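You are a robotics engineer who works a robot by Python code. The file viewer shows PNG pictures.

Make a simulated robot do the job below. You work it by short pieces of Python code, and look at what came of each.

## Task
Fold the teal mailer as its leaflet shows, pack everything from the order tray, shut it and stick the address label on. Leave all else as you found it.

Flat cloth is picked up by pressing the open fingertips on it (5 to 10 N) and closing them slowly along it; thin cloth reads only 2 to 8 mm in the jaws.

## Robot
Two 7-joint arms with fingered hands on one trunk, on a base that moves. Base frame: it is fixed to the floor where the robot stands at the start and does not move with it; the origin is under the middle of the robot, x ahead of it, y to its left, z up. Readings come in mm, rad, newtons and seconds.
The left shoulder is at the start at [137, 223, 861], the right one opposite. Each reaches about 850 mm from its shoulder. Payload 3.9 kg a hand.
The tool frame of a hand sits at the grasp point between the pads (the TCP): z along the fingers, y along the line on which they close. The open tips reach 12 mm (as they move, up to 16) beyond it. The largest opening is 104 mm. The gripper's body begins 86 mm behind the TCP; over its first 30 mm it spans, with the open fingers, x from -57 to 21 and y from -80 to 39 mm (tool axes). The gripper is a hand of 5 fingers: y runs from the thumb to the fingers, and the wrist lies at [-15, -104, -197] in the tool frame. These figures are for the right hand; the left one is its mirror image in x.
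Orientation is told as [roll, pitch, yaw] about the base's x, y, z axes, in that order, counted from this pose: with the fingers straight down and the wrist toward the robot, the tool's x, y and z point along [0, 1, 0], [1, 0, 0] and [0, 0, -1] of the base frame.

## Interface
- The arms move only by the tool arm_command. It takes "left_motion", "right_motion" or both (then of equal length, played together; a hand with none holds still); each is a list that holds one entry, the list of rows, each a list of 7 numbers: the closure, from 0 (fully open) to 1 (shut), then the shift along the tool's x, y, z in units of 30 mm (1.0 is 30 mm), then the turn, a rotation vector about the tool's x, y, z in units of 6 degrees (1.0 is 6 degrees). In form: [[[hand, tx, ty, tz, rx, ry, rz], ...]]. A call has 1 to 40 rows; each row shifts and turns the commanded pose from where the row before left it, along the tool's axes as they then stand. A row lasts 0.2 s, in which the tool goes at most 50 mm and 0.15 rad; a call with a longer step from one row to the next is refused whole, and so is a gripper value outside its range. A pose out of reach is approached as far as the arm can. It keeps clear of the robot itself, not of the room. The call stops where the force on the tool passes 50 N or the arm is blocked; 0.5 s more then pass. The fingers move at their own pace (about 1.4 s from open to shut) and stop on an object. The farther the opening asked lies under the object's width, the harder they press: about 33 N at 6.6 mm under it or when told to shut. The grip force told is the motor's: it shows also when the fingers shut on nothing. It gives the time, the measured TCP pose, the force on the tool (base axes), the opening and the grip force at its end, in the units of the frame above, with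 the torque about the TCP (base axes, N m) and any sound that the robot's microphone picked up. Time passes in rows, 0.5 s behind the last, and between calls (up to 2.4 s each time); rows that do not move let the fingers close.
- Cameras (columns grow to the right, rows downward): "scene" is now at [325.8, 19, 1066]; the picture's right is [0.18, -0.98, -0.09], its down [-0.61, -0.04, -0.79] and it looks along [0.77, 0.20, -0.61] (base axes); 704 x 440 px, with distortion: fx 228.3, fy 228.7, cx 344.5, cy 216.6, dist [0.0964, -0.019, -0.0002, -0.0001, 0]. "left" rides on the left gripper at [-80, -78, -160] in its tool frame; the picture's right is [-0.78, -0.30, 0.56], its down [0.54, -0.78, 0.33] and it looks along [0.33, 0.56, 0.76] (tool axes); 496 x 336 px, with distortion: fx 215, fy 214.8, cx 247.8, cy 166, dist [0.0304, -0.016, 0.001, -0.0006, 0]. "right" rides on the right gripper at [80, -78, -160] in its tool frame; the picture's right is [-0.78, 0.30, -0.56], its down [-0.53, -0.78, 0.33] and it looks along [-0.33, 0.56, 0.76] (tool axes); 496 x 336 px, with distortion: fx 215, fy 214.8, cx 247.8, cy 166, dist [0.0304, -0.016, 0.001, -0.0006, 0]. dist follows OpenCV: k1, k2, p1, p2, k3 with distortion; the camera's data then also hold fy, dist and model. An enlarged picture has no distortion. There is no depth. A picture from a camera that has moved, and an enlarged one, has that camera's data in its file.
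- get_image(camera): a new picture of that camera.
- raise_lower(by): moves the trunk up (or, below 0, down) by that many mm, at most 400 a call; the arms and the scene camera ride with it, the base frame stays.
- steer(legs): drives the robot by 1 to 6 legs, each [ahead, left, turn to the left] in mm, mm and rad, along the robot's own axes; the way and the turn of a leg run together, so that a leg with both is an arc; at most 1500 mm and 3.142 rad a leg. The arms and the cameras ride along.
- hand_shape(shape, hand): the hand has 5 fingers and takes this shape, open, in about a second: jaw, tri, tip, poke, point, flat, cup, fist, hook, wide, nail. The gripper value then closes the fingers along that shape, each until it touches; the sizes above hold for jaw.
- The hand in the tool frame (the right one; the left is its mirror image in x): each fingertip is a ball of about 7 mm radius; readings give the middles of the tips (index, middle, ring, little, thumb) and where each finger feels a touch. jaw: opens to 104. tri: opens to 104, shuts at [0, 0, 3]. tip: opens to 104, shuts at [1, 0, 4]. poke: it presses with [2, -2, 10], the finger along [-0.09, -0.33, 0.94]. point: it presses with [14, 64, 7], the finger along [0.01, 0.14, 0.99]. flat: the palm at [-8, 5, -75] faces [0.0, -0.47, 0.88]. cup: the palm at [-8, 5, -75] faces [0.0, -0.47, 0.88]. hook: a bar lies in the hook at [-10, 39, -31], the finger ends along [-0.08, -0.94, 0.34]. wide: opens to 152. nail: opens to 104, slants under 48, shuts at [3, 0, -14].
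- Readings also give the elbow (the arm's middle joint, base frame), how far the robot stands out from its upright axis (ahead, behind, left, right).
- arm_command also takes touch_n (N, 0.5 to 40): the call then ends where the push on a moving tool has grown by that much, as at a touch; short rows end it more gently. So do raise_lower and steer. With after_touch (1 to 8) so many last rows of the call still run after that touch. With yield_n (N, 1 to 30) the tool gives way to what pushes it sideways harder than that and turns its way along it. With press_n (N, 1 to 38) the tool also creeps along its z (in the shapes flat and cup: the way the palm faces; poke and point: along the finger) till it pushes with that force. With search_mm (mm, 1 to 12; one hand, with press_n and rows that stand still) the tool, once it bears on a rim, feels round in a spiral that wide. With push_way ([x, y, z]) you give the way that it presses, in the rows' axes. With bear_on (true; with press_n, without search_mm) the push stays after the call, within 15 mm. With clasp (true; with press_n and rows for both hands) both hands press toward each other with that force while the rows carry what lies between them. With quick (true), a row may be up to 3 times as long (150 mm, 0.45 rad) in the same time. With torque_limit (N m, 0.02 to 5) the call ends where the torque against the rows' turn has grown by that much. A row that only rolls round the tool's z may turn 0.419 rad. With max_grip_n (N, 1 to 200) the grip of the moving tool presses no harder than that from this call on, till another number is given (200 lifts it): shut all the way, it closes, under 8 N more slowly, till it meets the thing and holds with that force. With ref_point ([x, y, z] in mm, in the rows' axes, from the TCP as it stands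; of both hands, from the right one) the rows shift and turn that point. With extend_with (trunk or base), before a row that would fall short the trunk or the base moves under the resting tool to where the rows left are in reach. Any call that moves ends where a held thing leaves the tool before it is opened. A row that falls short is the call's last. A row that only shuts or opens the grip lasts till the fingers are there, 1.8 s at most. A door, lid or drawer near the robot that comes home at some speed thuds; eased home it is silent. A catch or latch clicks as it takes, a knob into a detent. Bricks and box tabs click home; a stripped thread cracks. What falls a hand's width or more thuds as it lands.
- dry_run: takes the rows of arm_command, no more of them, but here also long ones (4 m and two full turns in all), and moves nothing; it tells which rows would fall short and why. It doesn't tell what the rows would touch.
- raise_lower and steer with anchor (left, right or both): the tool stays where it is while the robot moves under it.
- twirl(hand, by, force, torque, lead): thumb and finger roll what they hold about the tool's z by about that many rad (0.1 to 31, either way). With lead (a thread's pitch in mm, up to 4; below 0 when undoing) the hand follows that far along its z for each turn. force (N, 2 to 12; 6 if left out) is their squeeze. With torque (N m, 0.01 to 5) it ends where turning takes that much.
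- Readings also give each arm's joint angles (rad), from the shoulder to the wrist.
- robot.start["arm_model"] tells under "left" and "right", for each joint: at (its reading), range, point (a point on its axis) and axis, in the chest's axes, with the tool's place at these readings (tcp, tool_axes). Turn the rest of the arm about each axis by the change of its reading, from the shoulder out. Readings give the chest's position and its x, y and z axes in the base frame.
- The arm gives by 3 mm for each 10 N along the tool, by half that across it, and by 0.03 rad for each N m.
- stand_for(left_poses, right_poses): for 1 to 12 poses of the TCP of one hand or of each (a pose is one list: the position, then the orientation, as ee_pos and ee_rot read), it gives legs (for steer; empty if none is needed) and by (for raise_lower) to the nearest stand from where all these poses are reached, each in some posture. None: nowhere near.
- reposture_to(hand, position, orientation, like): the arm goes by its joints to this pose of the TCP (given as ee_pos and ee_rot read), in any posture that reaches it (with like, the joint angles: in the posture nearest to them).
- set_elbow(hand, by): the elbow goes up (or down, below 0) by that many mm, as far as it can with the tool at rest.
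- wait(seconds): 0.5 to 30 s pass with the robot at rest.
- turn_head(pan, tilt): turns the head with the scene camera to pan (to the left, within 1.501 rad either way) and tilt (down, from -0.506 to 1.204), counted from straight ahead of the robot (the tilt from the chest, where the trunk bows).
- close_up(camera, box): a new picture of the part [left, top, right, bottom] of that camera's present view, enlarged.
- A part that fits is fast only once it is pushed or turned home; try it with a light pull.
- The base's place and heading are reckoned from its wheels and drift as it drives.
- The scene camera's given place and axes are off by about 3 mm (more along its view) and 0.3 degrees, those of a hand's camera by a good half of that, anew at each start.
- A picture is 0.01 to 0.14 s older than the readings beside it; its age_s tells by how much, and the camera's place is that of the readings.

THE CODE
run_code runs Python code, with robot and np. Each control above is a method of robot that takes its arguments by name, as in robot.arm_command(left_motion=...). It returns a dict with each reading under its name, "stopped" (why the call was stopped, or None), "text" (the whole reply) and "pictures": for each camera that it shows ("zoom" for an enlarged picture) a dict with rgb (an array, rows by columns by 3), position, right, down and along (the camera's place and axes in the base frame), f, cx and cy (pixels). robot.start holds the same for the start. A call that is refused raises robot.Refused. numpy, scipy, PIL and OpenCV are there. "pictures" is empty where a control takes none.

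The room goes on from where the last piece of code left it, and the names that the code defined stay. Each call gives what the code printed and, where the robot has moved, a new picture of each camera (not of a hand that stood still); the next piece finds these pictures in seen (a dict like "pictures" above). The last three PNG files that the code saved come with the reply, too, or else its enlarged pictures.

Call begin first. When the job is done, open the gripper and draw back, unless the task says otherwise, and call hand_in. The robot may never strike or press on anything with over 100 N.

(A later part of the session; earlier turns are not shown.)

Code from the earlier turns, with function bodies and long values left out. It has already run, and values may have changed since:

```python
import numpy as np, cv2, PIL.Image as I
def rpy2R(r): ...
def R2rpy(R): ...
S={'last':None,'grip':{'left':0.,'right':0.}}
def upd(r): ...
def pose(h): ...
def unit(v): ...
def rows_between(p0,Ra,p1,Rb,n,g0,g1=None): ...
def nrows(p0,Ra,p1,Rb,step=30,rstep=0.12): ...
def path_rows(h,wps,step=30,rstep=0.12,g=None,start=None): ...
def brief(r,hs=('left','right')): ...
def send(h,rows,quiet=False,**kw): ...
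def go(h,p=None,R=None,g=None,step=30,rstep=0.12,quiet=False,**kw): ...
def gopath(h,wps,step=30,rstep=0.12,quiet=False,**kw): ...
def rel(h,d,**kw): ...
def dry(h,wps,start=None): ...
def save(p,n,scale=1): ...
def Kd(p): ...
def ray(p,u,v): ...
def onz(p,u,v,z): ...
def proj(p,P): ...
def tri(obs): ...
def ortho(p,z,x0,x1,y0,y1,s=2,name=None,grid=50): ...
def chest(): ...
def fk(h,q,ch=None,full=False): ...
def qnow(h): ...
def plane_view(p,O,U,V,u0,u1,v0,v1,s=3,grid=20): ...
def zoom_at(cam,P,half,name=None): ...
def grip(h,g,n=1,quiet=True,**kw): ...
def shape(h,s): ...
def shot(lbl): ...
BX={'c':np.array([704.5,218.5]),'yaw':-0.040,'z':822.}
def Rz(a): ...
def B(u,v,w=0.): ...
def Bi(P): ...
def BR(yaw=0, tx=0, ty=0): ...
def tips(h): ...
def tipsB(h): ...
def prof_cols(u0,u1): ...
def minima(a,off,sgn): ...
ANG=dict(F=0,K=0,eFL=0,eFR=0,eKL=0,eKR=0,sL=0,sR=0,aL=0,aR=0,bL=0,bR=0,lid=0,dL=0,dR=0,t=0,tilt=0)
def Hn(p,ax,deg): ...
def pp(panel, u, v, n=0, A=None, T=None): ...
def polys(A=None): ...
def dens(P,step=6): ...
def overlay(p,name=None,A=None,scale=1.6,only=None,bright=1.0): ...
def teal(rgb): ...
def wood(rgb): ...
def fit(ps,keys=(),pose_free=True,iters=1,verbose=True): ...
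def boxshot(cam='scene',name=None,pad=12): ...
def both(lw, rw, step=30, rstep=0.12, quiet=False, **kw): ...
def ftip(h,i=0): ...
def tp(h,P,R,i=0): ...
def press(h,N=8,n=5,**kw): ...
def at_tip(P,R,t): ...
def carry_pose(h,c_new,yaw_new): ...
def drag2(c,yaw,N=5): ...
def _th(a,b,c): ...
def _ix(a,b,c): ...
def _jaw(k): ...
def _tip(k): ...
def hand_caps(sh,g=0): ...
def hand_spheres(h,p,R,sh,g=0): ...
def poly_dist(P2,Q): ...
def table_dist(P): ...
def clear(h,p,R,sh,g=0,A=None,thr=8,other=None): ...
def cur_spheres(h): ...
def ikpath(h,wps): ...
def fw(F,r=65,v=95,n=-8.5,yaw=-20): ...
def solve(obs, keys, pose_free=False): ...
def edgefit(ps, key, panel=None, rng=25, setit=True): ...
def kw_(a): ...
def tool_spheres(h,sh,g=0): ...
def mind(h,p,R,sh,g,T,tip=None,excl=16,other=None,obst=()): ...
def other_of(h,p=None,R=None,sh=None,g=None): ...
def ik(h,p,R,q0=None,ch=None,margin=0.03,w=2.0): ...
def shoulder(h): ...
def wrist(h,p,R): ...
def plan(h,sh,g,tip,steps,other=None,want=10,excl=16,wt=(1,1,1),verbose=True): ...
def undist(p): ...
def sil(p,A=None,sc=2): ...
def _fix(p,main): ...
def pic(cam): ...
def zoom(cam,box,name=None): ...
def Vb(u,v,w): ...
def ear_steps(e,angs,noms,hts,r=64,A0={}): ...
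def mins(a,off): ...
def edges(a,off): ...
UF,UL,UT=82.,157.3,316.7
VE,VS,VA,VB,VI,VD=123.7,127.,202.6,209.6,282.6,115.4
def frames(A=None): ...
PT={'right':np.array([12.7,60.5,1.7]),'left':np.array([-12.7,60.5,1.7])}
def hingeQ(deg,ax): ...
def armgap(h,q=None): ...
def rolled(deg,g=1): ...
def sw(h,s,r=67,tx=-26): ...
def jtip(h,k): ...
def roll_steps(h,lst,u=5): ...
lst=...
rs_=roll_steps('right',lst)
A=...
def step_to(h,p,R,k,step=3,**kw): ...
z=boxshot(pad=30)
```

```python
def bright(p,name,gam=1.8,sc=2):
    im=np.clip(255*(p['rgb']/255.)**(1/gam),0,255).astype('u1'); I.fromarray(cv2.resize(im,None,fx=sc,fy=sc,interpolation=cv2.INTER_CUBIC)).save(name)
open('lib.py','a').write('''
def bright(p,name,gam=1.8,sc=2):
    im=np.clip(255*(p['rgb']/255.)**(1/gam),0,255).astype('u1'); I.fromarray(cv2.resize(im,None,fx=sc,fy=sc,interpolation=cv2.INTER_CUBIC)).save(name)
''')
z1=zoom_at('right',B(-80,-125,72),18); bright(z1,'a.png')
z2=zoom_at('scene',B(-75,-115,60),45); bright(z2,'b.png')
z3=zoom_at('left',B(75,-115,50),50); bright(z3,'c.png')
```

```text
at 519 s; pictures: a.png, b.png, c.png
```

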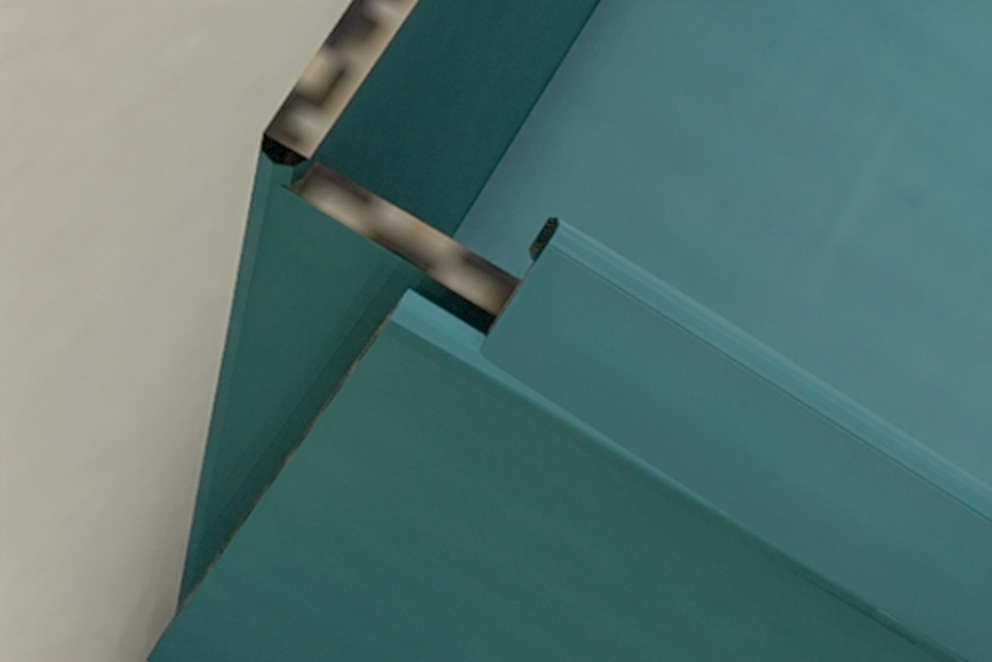

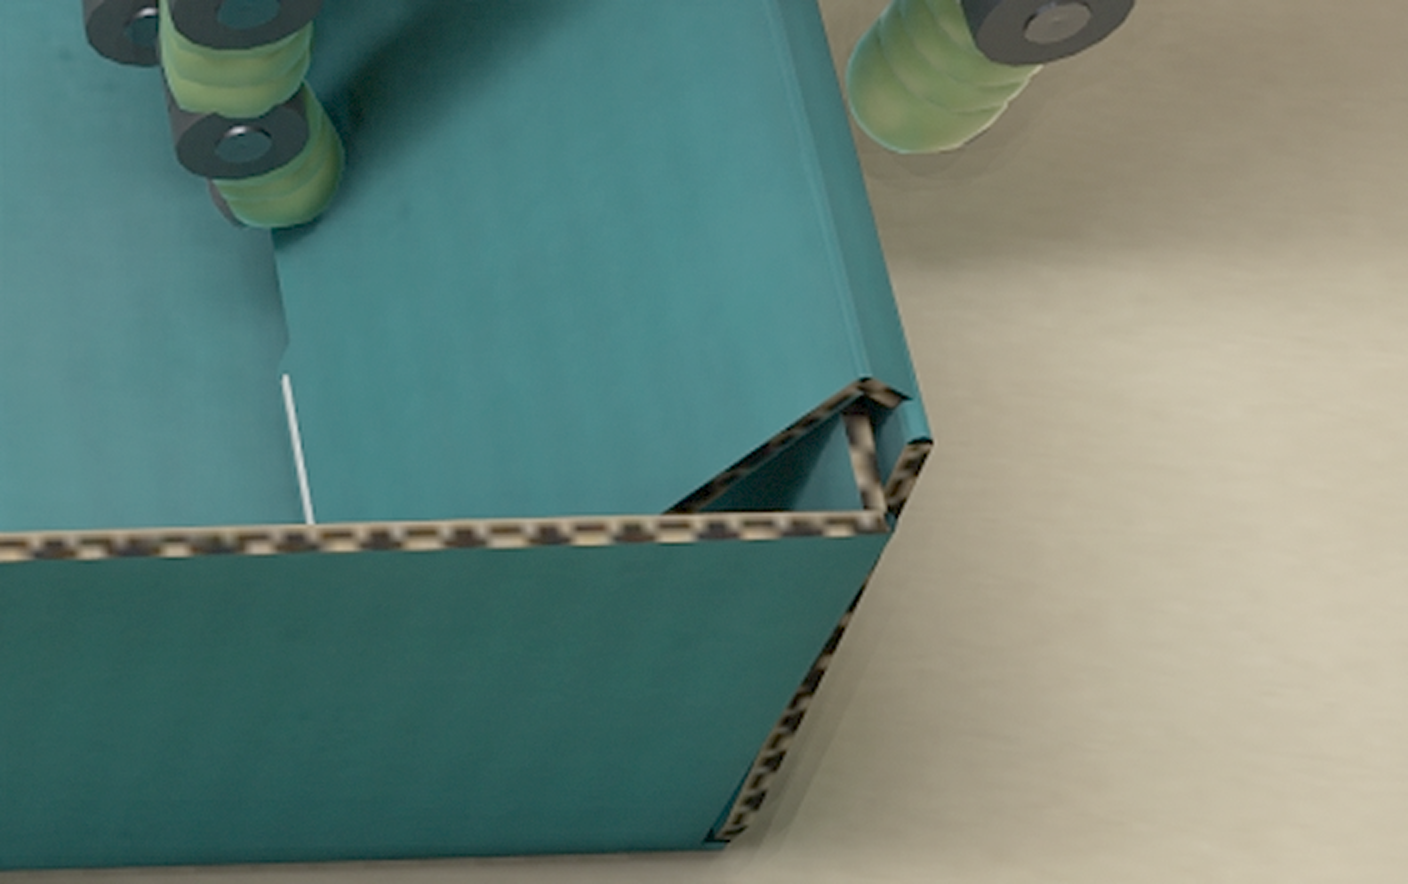

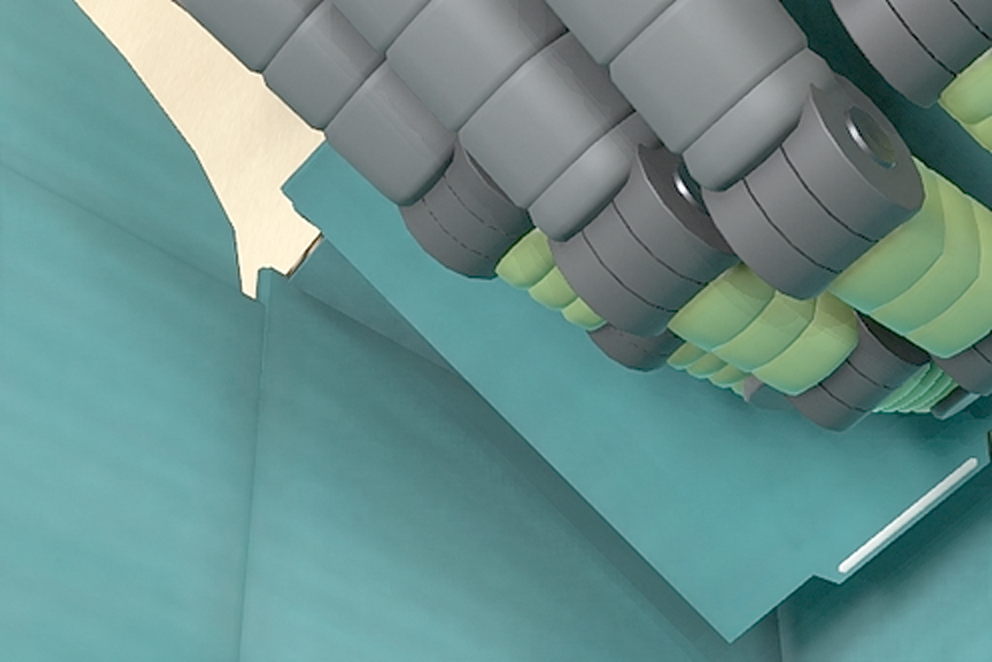

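```python
z1r=z1; z2r=z2
def T2(a,b): 
    X,e=tri([(z1,a[0]/2,a[1]/2),(z2,b[0]/2,b[1]/2)]); return np.round(Bi(X),1),np.round(e,1)
print('wall top corner',T2((400,305),(921,443)))
print('a',T2((487,340),(905,400)))
print('b',T2((547,235),(865,385)))
print('front wall corner',T2((285,145),(880,522)))
print('ear at strip',T2((510,297),(858,415)))
ANG.update(sR=86,aR=60,bR=90)
solve([(z2,921/2,443/2,'sR',-83,-VA),(z2,865/2,385/2,'bR',-79,-VB),(z3,731/2,641/2,'bR',76.5,-VI),(z2,725/2,838/2,'sR',-83,-VS)],['sR','aR','bR'])
r=upd(robot.wait(seconds=0.5)); brief(r)
```

```text
wall top corner (array([ -85.2, -128.7,   75.9]), array([0.4, 0.4]))
a (array([ -80.8, -128.1,   76.5]), array([0.3, 0.3]))
b (array([ -81.2, -123.2,   80. ]), array([0.4, 0.4]))
front wall corner (array([ -93.4, -123.6,   74.7]), array([0.1, 0.1]))
ear at strip (array([ -80.8, -124.2,   74.2]), array([0.3, 0.3]))
c [666.133 230.122] yaw 0.1046 {'sR': 87.3, 'aR': 78.8, 'bR': 72.7} res [1.6 1.  0.5 1.2]
left pos [660.9, 310.2, 828.2] rot [0.0, 0.0, -1.38] F [0.9, -0.8, 14.6] T [-1.04, 0.04, 0.04] w 0.0 gf 0.0
right pos [672.3, 105.0, 854.1] rot [0.0, 0.083, 1.64] F [-3.6, 7.1, 8.9] T [0.37, 0.01, 0.15] w 55.7 gf 4.9
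  stopped: None | left_mean force: [0.44, -0.65, 14.95] ; left_still pressing with: 15 ; left_touch: [[-15.6, 66.6, 4.9], -, -, -, -] ; right_mean force: [-3.64, 7.88, 9.3] ; right_touch: [[6.7, 34.0, 5.9], [-11.0, 34.9, 6.0], [-26.3, 33.9, 3.3], -, -]
at 522 s; pictures: scene
```

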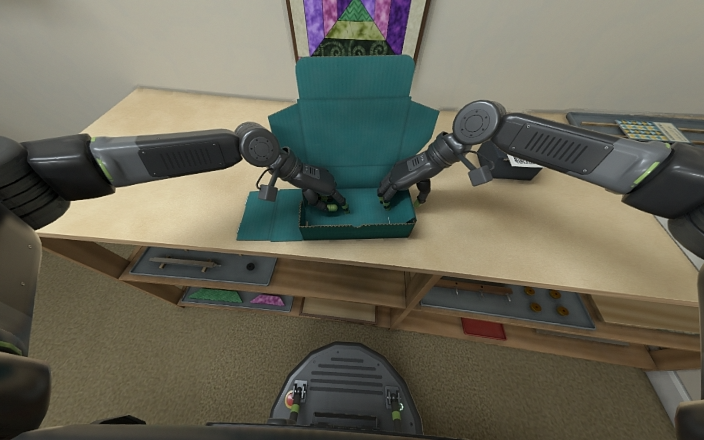

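```python
for i in (8,7,6,5):
    p,R,k,A,P=rs_[i]; r=step_to('right',p,R,k,step=6,quiet=True); print(lst[i],r['right_contact_force'],r.get('right_touch'))
for i in (4,3):
    p,R,k,A,P=rs_[i]; r=step_to('right',p+Vb(0,-8,0),R,k,step=6,quiet=True); print(lst[i],r['right_contact_force'],r.get('right_touch'))
go('right',pose('right')[0]+Vb(0,-70,45),quiet=True)
ANG.update(sR=65,aR=25,bR=55); z=boxshot(pad=30); fit(z,['K','sR','bR']); edgefit(z,'F'); overlay(z,'a.png'); bright(zoom_at('scene',B(-40,-120,60),80),'b.png'); bright(zoom_at('left',B(0,-120,40),90),'c.png')
```

```text
(140, 56, 10, 0.3, 90) [-0.8, 0.1, 0.0] [[5.0, 39.7, 8.5], [-11.0, 40.5, 9.3], None, None, None]
(120, 58, 6, 0.1, 90) [0.3, 1.0, 0.6] [None, [-13.3, 53.7, 11.1], None, None, None]
(100, 58, 0, 0, 91) [0.4, -1.0, 0.1] None
(75, 58, -10, 0, 92) [-0.5, -0.7, -0.8] None
(50, 58, -18, 0, 92) [-0.5, -0.6, -0.4] None
(25, 58, -26, 0, 92) [0.9, 0.2, -0.9] None
fit c [664.088 230.326] yaw 0.0926 {'K': 80.7, 'sR': 70.1, 'bR': 60.9} score 0.993
F 83.5 0.238
at 534 s; pictures: scene, right, a.png, b.png, c.png
```

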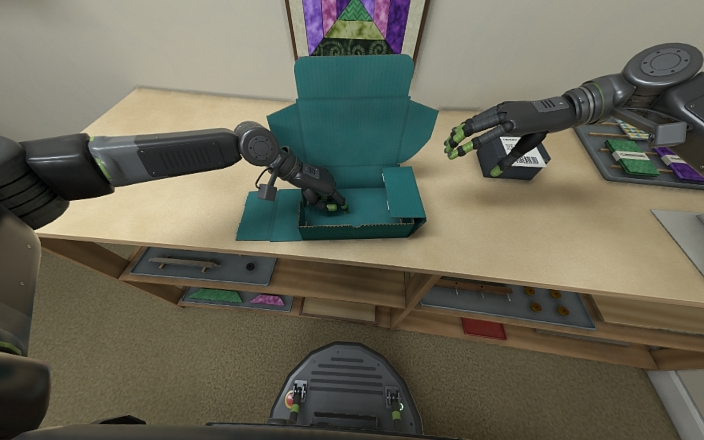

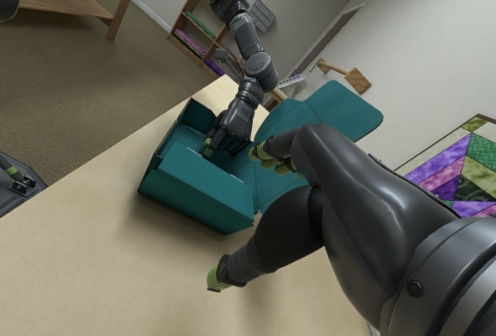

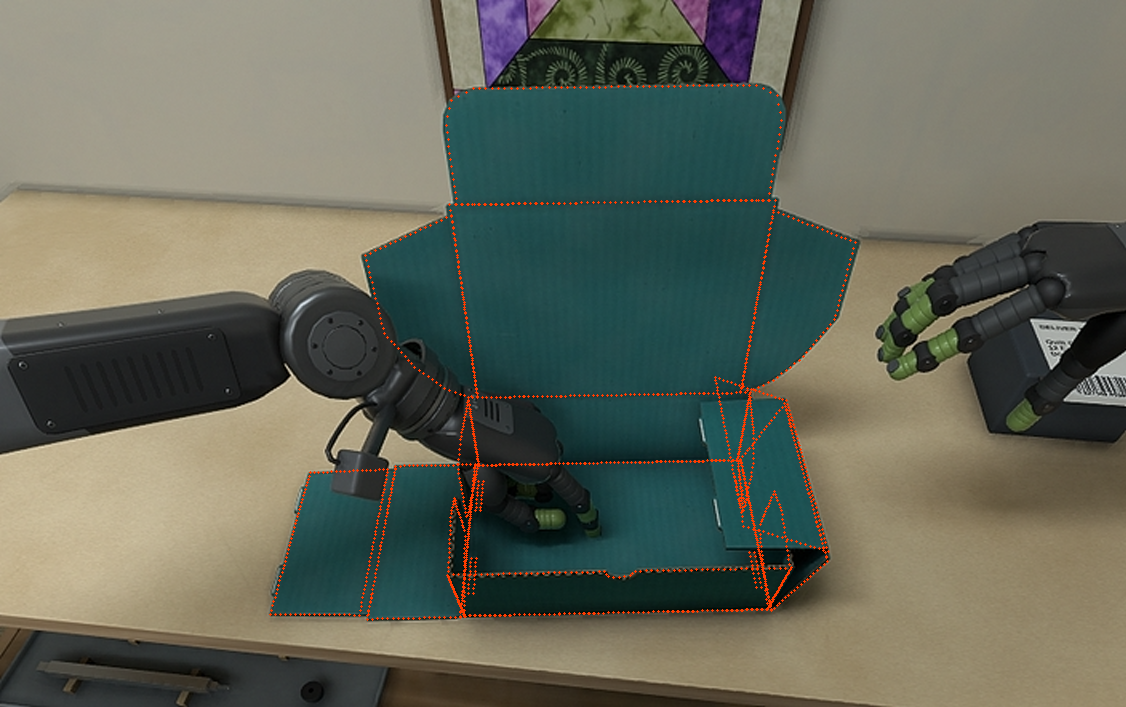

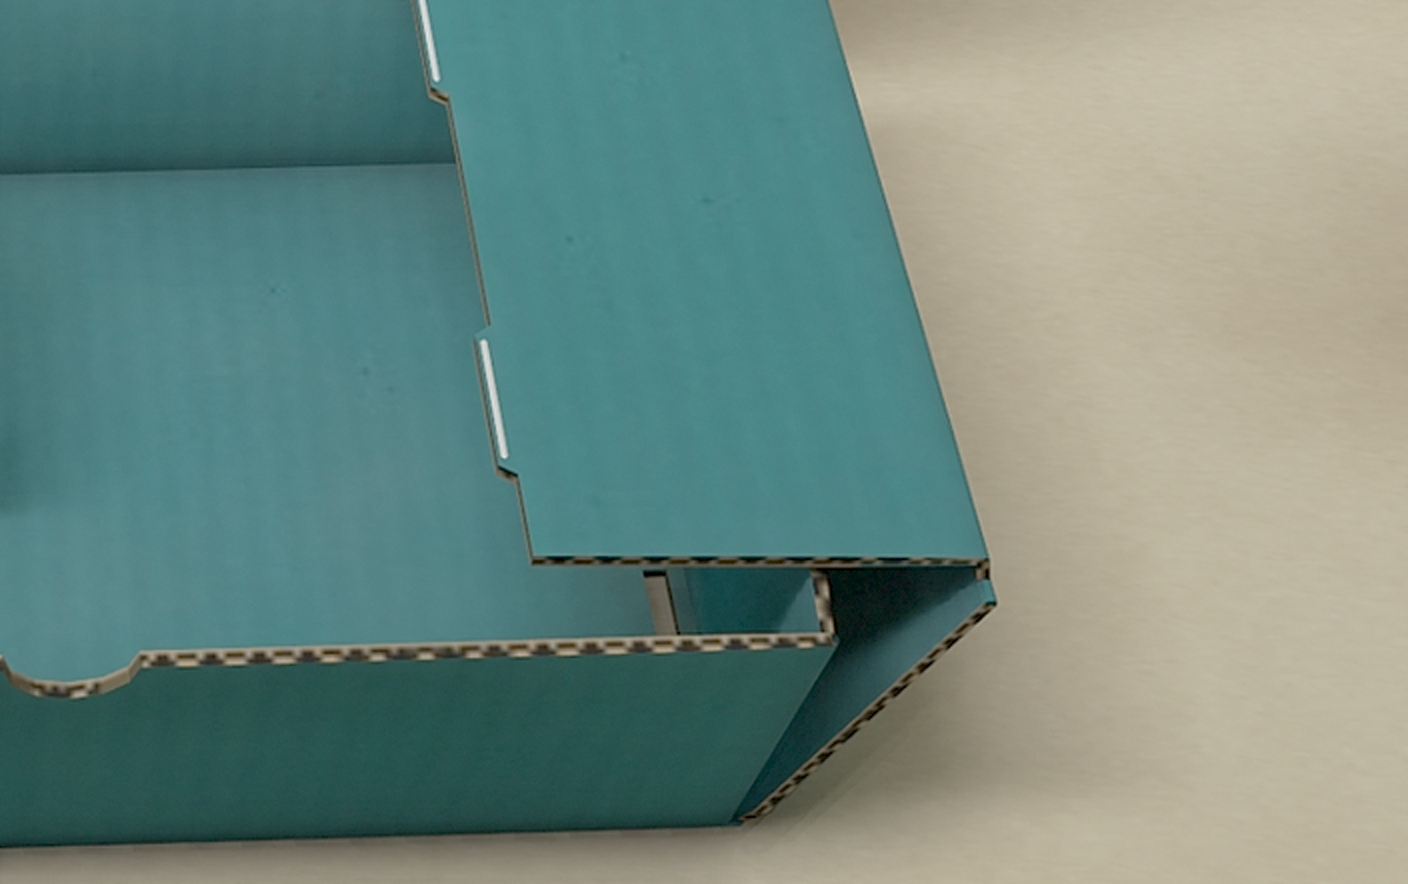

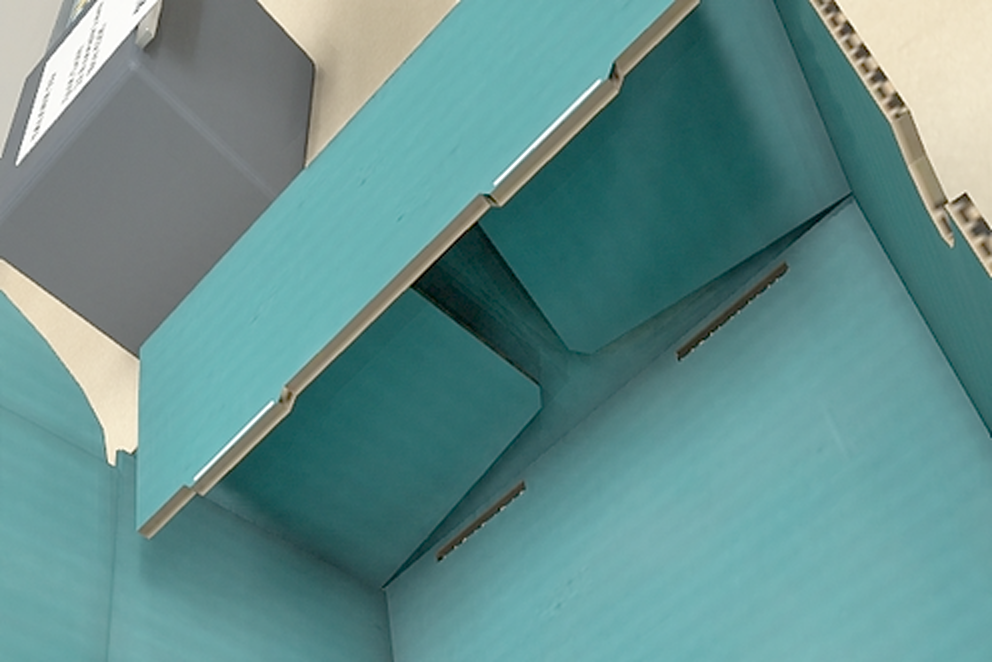

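```python
ANG.update(sR=70,aR=43,bR=63); shape('right','point')
stp=[(pp('F',-UF-62,-55,-8.5-d,A=dict(F=F)),dict(F=max(F,83.5)),(50,-15,0)) for F,d in ((80,12),(84,0),(92,0))]
wp=plan('right','point',0,PT['right'],stp,other_of('left'),want=8)
p,R=pose('right')
gopath('right',[(wp[0][0]+Vb(-10,-90,70),wp[0][1]),(wp[0][0]+Vb(-5,0,0),None)],step=20,quiet=True)
r=gopath('right',wp,step=2,touch_n=3.5)
z=boxshot(pad=30); edgefit(z,'F')
gopath('right',[wp[0]],step=4,quiet=True)
z=boxshot(pad=30); edgefit(z,'F')
stp=[(pp('dR',250,-168,-8.5-d,A=dict(K=K)),dict(K=max(K,81)),(72,-5,10)) for K,d in ((79,10),(81,0),(86,0),(92,0))]
wp=plan('right','point',0,PT['right'],stp,other_of('left'),want=6)
```

```text
[-113.  -55.   56.] [58. -6.  1.] 8.0 F ik 0.1 0.0 [ 1.1  1.1 -1.2  2.4  1.3 -0.9  0.1]
[-97. -55.  60.] [ 70. -20. -18.] 6.2 F ik 0.0 0.0 [ 1.   1.2 -1.2  2.4  1.  -0.5 -0.1]
[-88. -55.  61.] [ 66. -13. -14.] 7.4 bR ik 0.0 0.0 [ 1.1  1.2 -1.2  2.4  1.1 -0.8 -0. ]
right pos [573.7, 107.3, 875.7] rot [-0.257, -0.218, 1.248] F [-1.2, 0.2, -0.2] T [-0.02, -0.01, 0.06] w 96.2 gf 0.0
  stopped: None | left_still pressing with: 15 ; left_touch: [[-15.3, 67.6, 4.8], -, -, -, -] ; right_touch: [[11.3, 68.6, 2.9], -, -, -, -] ; right joints allow a turn about the tool's z of: [0.349, -4.538]
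F 89.5 0.164
F 87.5 0.209
[ 132. -168.  160.] [70. -5.  8.] 8.9 dR ik 0.1 0.0 [ 1.6  0.5 -1.1  0.7  1.9 -1.6 -1. ]
[ 117. -168.  164.] [53.  7. 30.] 3.3 dR ik 0.0 0.0 [ 1.6  0.5 -1.2  0.7  1.9 -1.7 -0.5]
[ 102. -168.  166.] [58.  3. 29.] 5.0 dR ik 0.0 0.0 [ 1.6  0.5 -1.1  0.7  2.  -1.7 -0.6]
[  84. -168.  167.] [67. -0. 22.] 5.9 dR ik 0.0 0.0 [ 1.6  0.6 -1.1  0.8  2.  -1.7 -0.8]
at 546 s; pictures: scene, right, 525_zoom.png, 529_zoom.png
```

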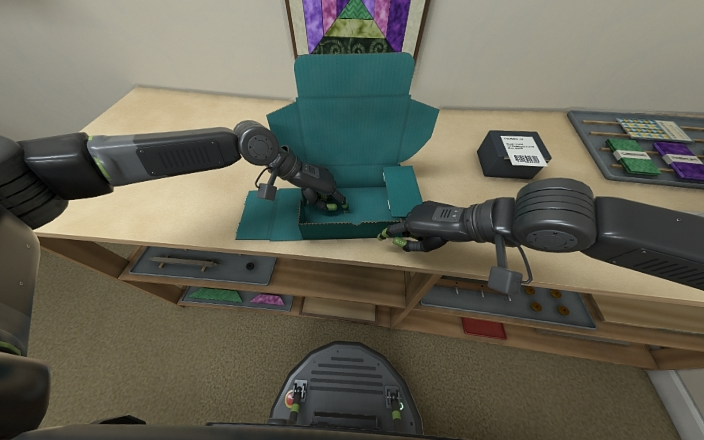

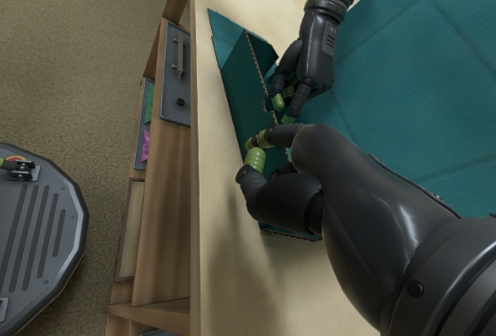

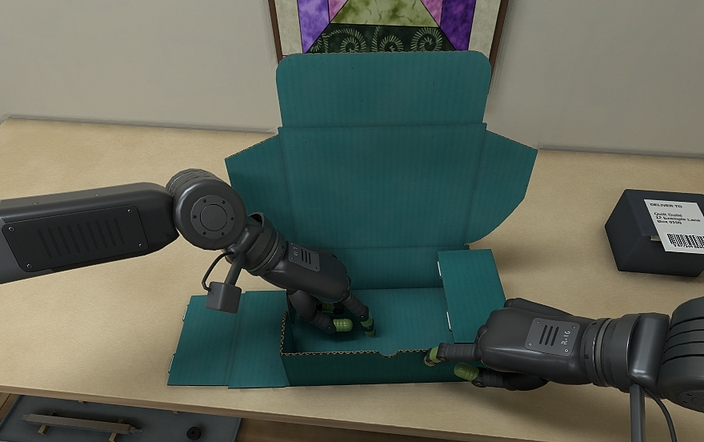

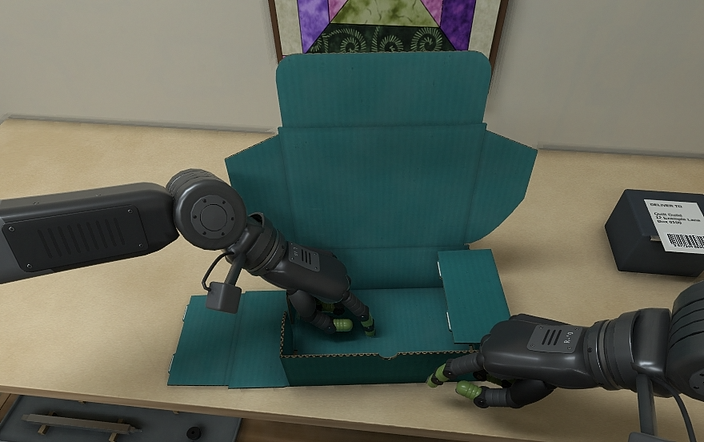

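```python
print(mind('left',*pose('left'),'point',0,frames(dict(K=92,lid=3)),PT['left']))
p,R=pose('right')
gopath('right',[(p+Vb(-15,-60,60),None),(wp[0][0]+Vb(-120,-90,20),wp[0][1]),(wp[0][0]+Vb(0,-55,0),None)],step=20,quiet=True)
r=gopath('right',wp[:1],step=6,touch_n=3)
r=gopath('right',wp[1:],step=3,touch_n=3)
ANG['K']=90; z=boxshot(pad=30); fit(z,['K','lid']); overlay(z,'a.png')
gopath('right',[(wp[1][0],wp[1][1]),(wp[1][0]+Vb(0,-60,0),None)],step=8,quiet=True)
z=boxshot(pad=30); fit(z,['K','lid']); edgefit(z,'F'); overlay(z,'b.png'); bright(zoom_at('left',B(0,-120,40),90),'c.png')
```

```text
(np.float64(2.3328527140360036), 'dL')
right pos [808.2, 12.5, 976.3] rot [0.148, -0.089, 1.32] F [-0.1, -1.0, 0.0] T [-0.02, -0.01, 0.02] w 0.1 gf 0.1
  stopped: None | left_still pressing with: 15 ; left_touch: [[-15.6, 66.8, 4.0], -, -, -, -] ; right joints allow a turn about the tool's z of: [3.142, -0.175]
right pos [757.8, 11.4, 985.7] rot [0.373, 0.001, 1.262] F [0.7, 1.3, 0.8] T [0.01, 0.0, 0.0] w 0.1 gf 0.0
  stopped: None | left_still pressing with: 15 ; left_touch: [[-14.7, 65.7, 5.4], -, -, -, -] ; right joints allow a turn about the tool's z of: [2.967, -0.349]
fit c [664.826 229.234] yaw 0.096 {'K': 89.7, 'lid': 1.5} score 0.994
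fit c [664.974 229.269] yaw 0.0971 {'K': 89.6, 'lid': 1.6} score 0.994
F 87.0 0.244
at 562 s; pictures: scene, right, a.png, b.png, c.png
```

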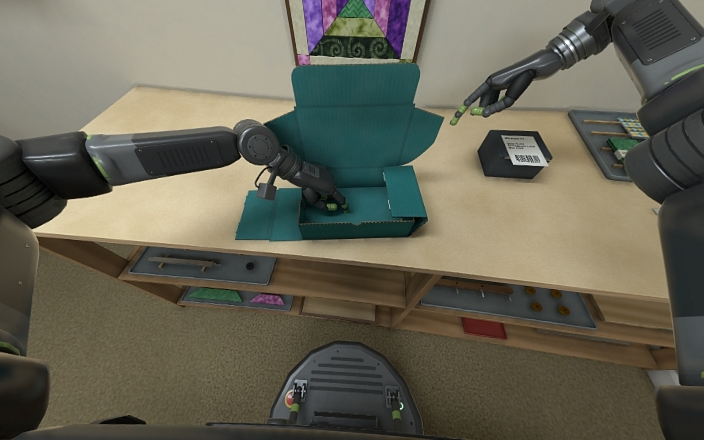

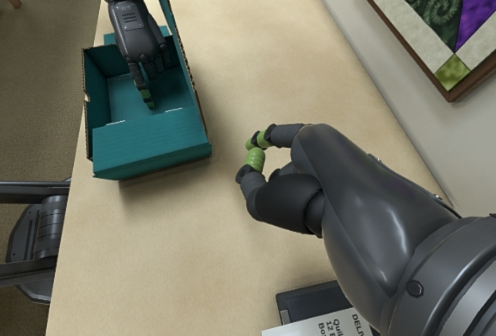

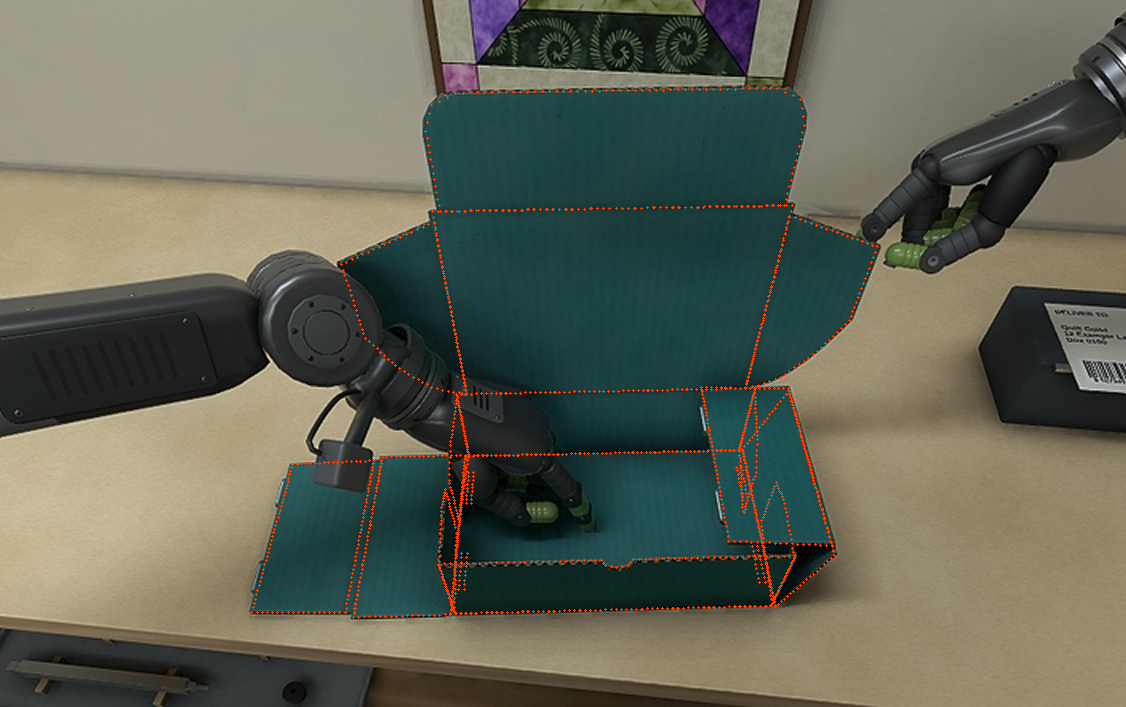

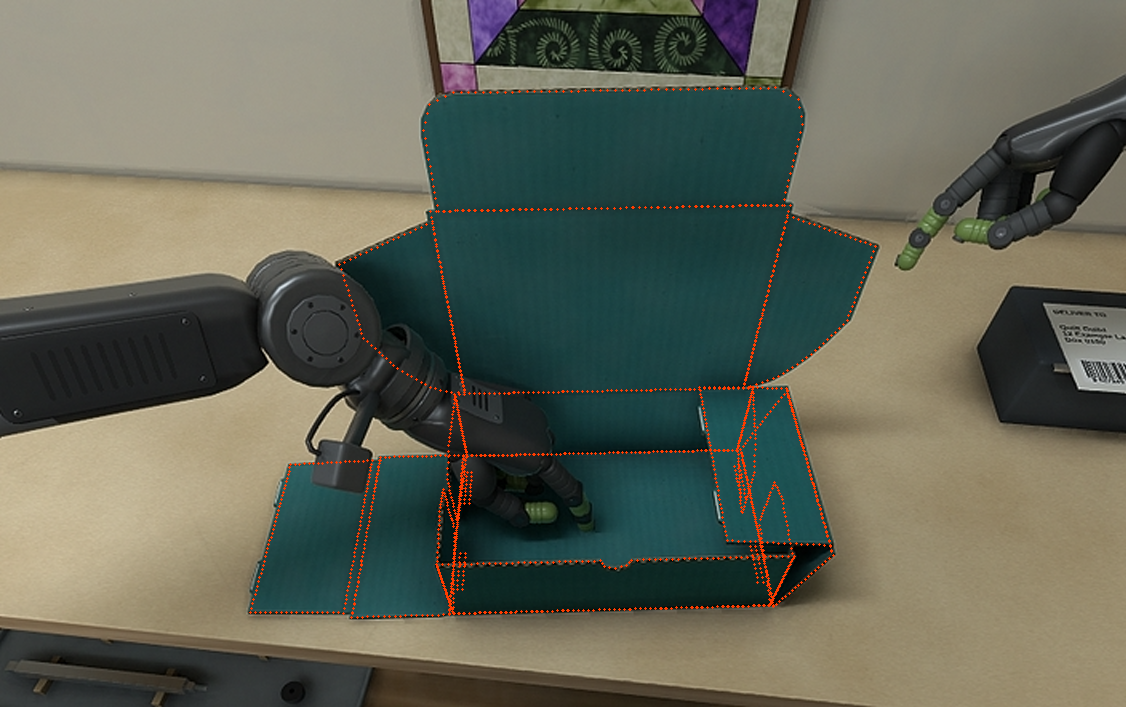

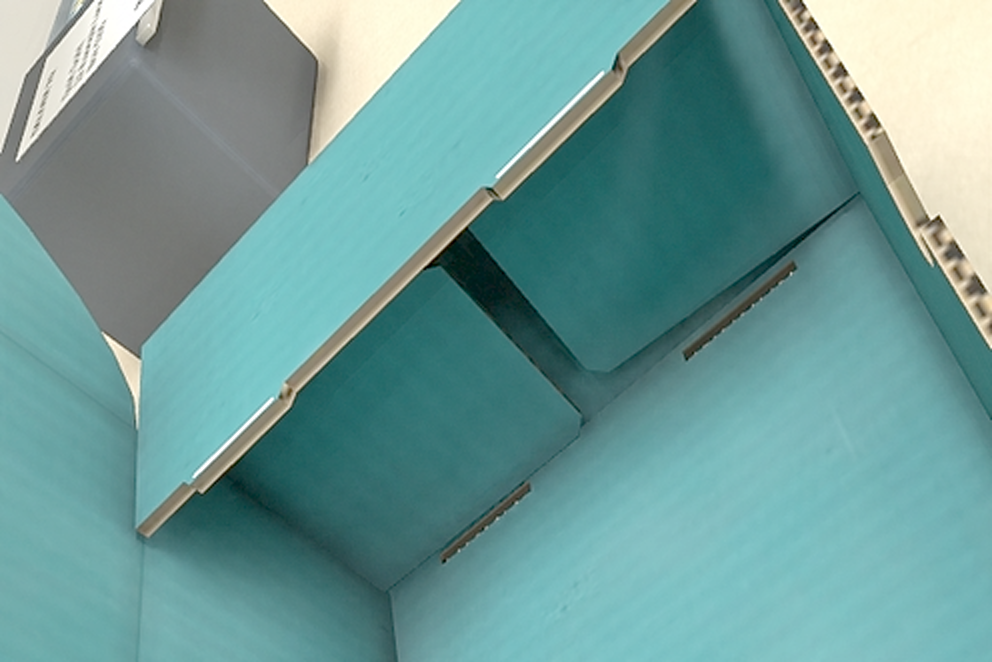

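```python
src16=r'''
def pinch_pose(h,T,P,u=-10):
    g=1 if h=='left' else -1   # T, P: (distance from the middle line, height) of thumb and fingers
    d=np.hypot(T[0]-P[0],T[1]-P[1]); tx=np.degrees(np.arctan2(T[1]-P[1],T[0]-P[0]))
    R=BR(-g*90,tx); m=B(u,g*(T[0]+P[0])/2,(T[1]+P[1])/2)
    return m-R@np.array([0,0,3.]),R,float(np.clip(1-(d-14)/104.,0,1))
def step_to(h,p,R,k,step=3,**kw):
    p0,R0_=pose(h); n=max(nrows(p0,R0_,p,R,step,0.1),int(abs(k-S['grip'][h])/0.04))
    return send(h,rows_between(p0,R0_,p,R,n,S['grip'][h],k),**kw)
'''
open('lib.py','a').write(src16); exec(src16)
PATH=[((172,64),(88,100)),((150,62),(75,90)),((135,62),(63,78)),((134.5,60),(68,57)),((134.5,54),(80,42)),((134.5,47),(88,36)),((134.5,42),(95,32)),((135,34),(105,27))]
p,R,k=pinch_pose('right',*PATH[0])
go('right',pose('right')[0]+Vb(-110,-20,10),quiet=True); shape('right','jaw')
gopath('right',[(p+Vb(0,-15,45),R,k),(p,R,k)],step=12,touch_n=4)
def show(r,h='right'):
    t=tipsB(h); print('F',np.round(Rz(-BX['yaw'])@r[h+'_contact_force'],1),'w',r[h+'_width'],'gf',r[h+'_grasp_force'],'mid',np.round(t[1],1),'thumb',np.round(t[4],1),[i for i,x in enumerate(r.get(h+'_touch') or []) if x],r['stopped'],[l for l in r['text'].split('\n') if 'sound' in l or 'click' in l or 'hear' in l])
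for T,P in PATH[1:5]:
    r=step_to('right',*pinch_pose('right',T,P),touch_n=9,quiet=True); show(r)
    if r['stopped']: break
bright(zoom_at('scene',B(-60,-115,55),60),'b.png'); bright(zoom_at('left',B(0,-120,40),90),'c.png')
```

```text
right pos [669.2, 99.1, 906.5] rot [-0.004, -0.406, 1.665] F [-0.2, -0.5, -0.4] T [0.0, 0.01, -0.01] w 75.6 gf 0.1
  stopped: None | left_still pressing with: 15 ; left_touch: [[-15.8, 67.3, 5.5], -, -, -, -] ; right joints allow a turn about the tool's z of: [0.873, -2.094]
F [ 0.1 -0.3 -0.3] w 66.6 gf 0.1 mid [  0.3 -74.3  89.7] thumb [ -10.5 -151.6   61.3] [4] None []
F [ 0.7 -0.2  0. ] w 61.2 gf 0.0 mid [  0.9 -65.2  76.6] thumb [ -10.  -140.4   60.3] [4] stopped in row 6 (right hand): the force on the tool changed by as much as was asked; the commanded pose now lies on the row's line, as far along as the tool got []
at 578 s; pictures: scene, right, left, b.png, c.png
```

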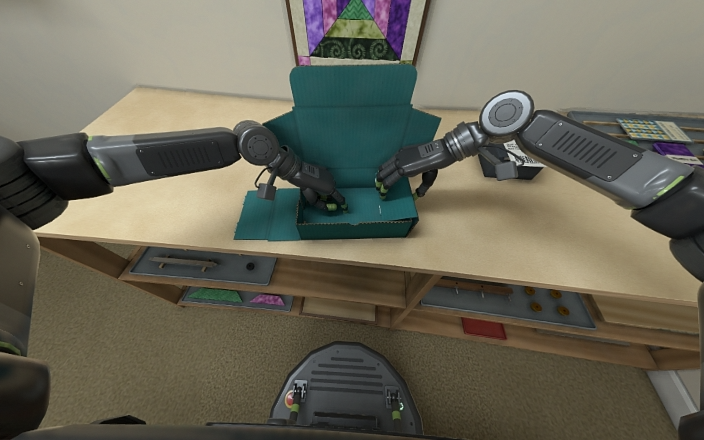

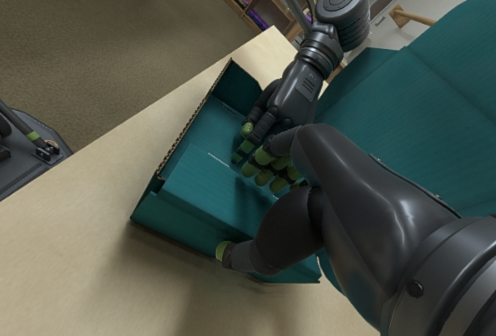

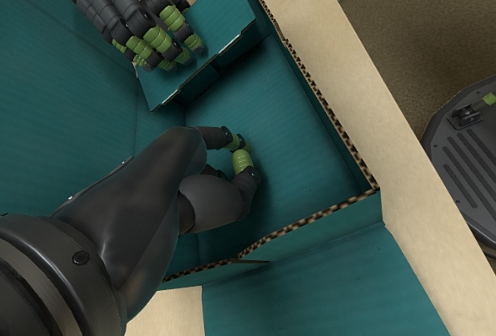

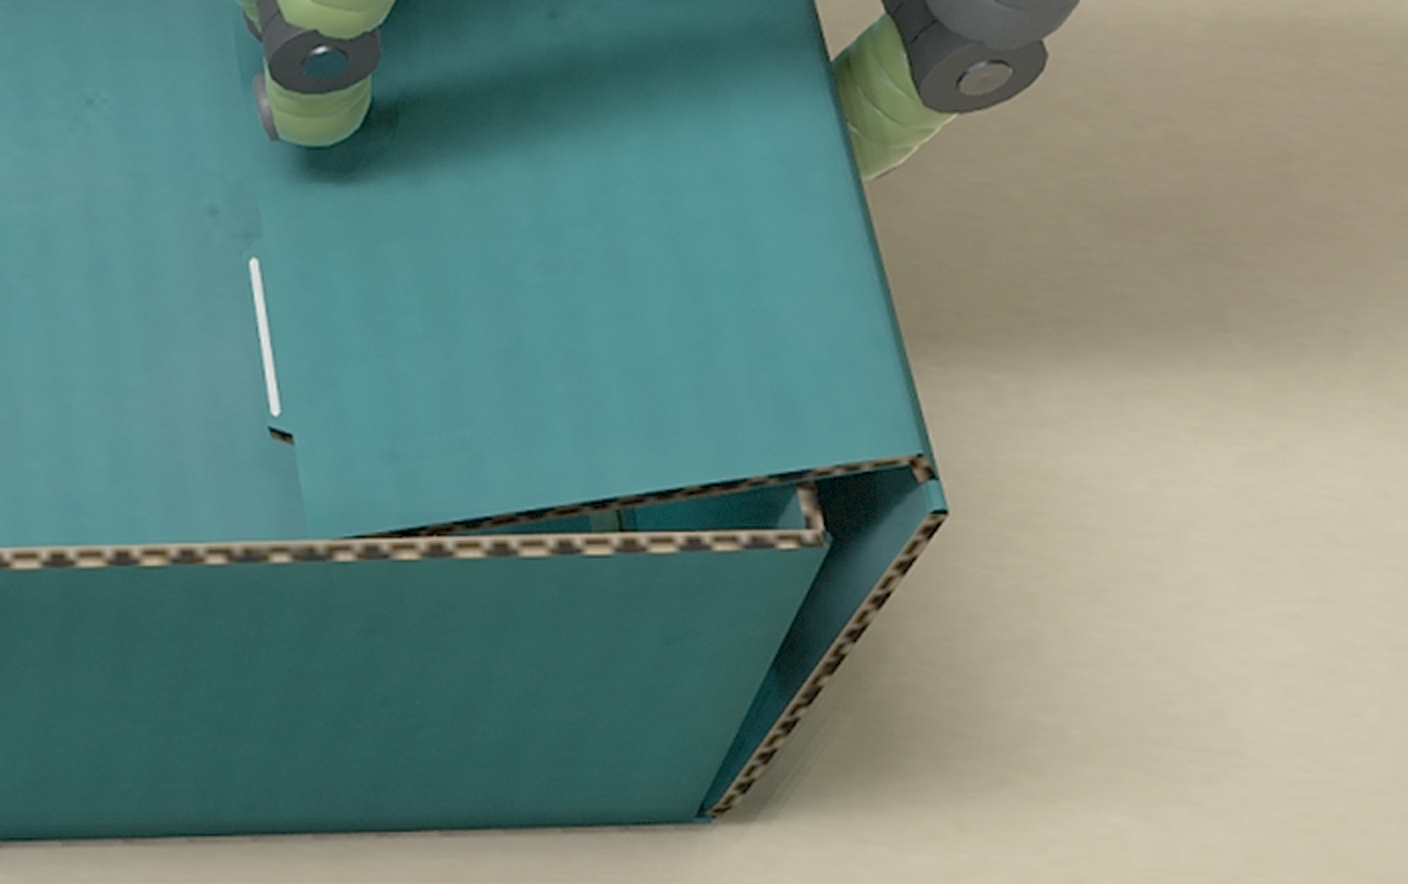

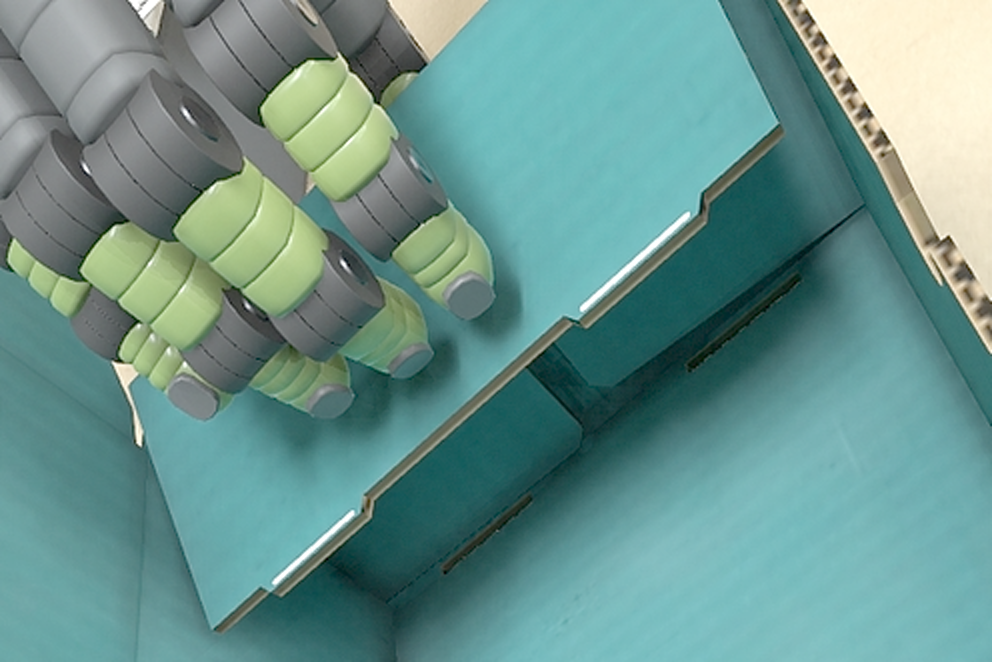

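```python
ANG.update(sR=80,aR=45,bR=65); z=boxshot(pad=30); fit(z,['K','lid']); edgefit(z,'F'); overlay(z,'a.png')
bright(zoom_at('left',B(80,-130,78),35),'b.png'); bright(zoom_at('right',B(80,-135,60),45),'c.png')
brief(S['last'])
```

```text
fit c [664.473 234.898] yaw 0.0925 {'K': 89.1, 'lid': 1.7} score 0.995
F 87.0 0.247
left pos [663.1, 310.0, 828.7] rot [-0.003, -0.001, -1.378] F [0.5, 3.1, 16.2] T [-1.15, 0.05, -0.06] w 96.0 gf 0.0
right pos [664.3, 126.9, 894.5] rot [0.005, -0.225, 1.667] F [0.7, -0.1, 0.0] T [-0.05, -0.03, -0.03] w 61.2 gf 0.0
  stopped: stopped in row 6 (right hand): the force on the tool changed by as much as was asked; the commanded pose now lies on the row's line, as far along as the tool got | left_still pressing with: 15 ; left_touch: [[-15.1, 64.5, 6.3], -, -, -, -] ; right_touch: [-, -, -, -, [0.3, -33.1, 3.3]] ; right joints allow a turn about the tool's z of: [3.491, -2.269] ; stopped in row 6 (right hand): the force on the tool changed by as much as was asked; the commanded pose now lies on the row's line, as far along as the tool got
at 578 s; pictures: a.png, b.png, c.png
```

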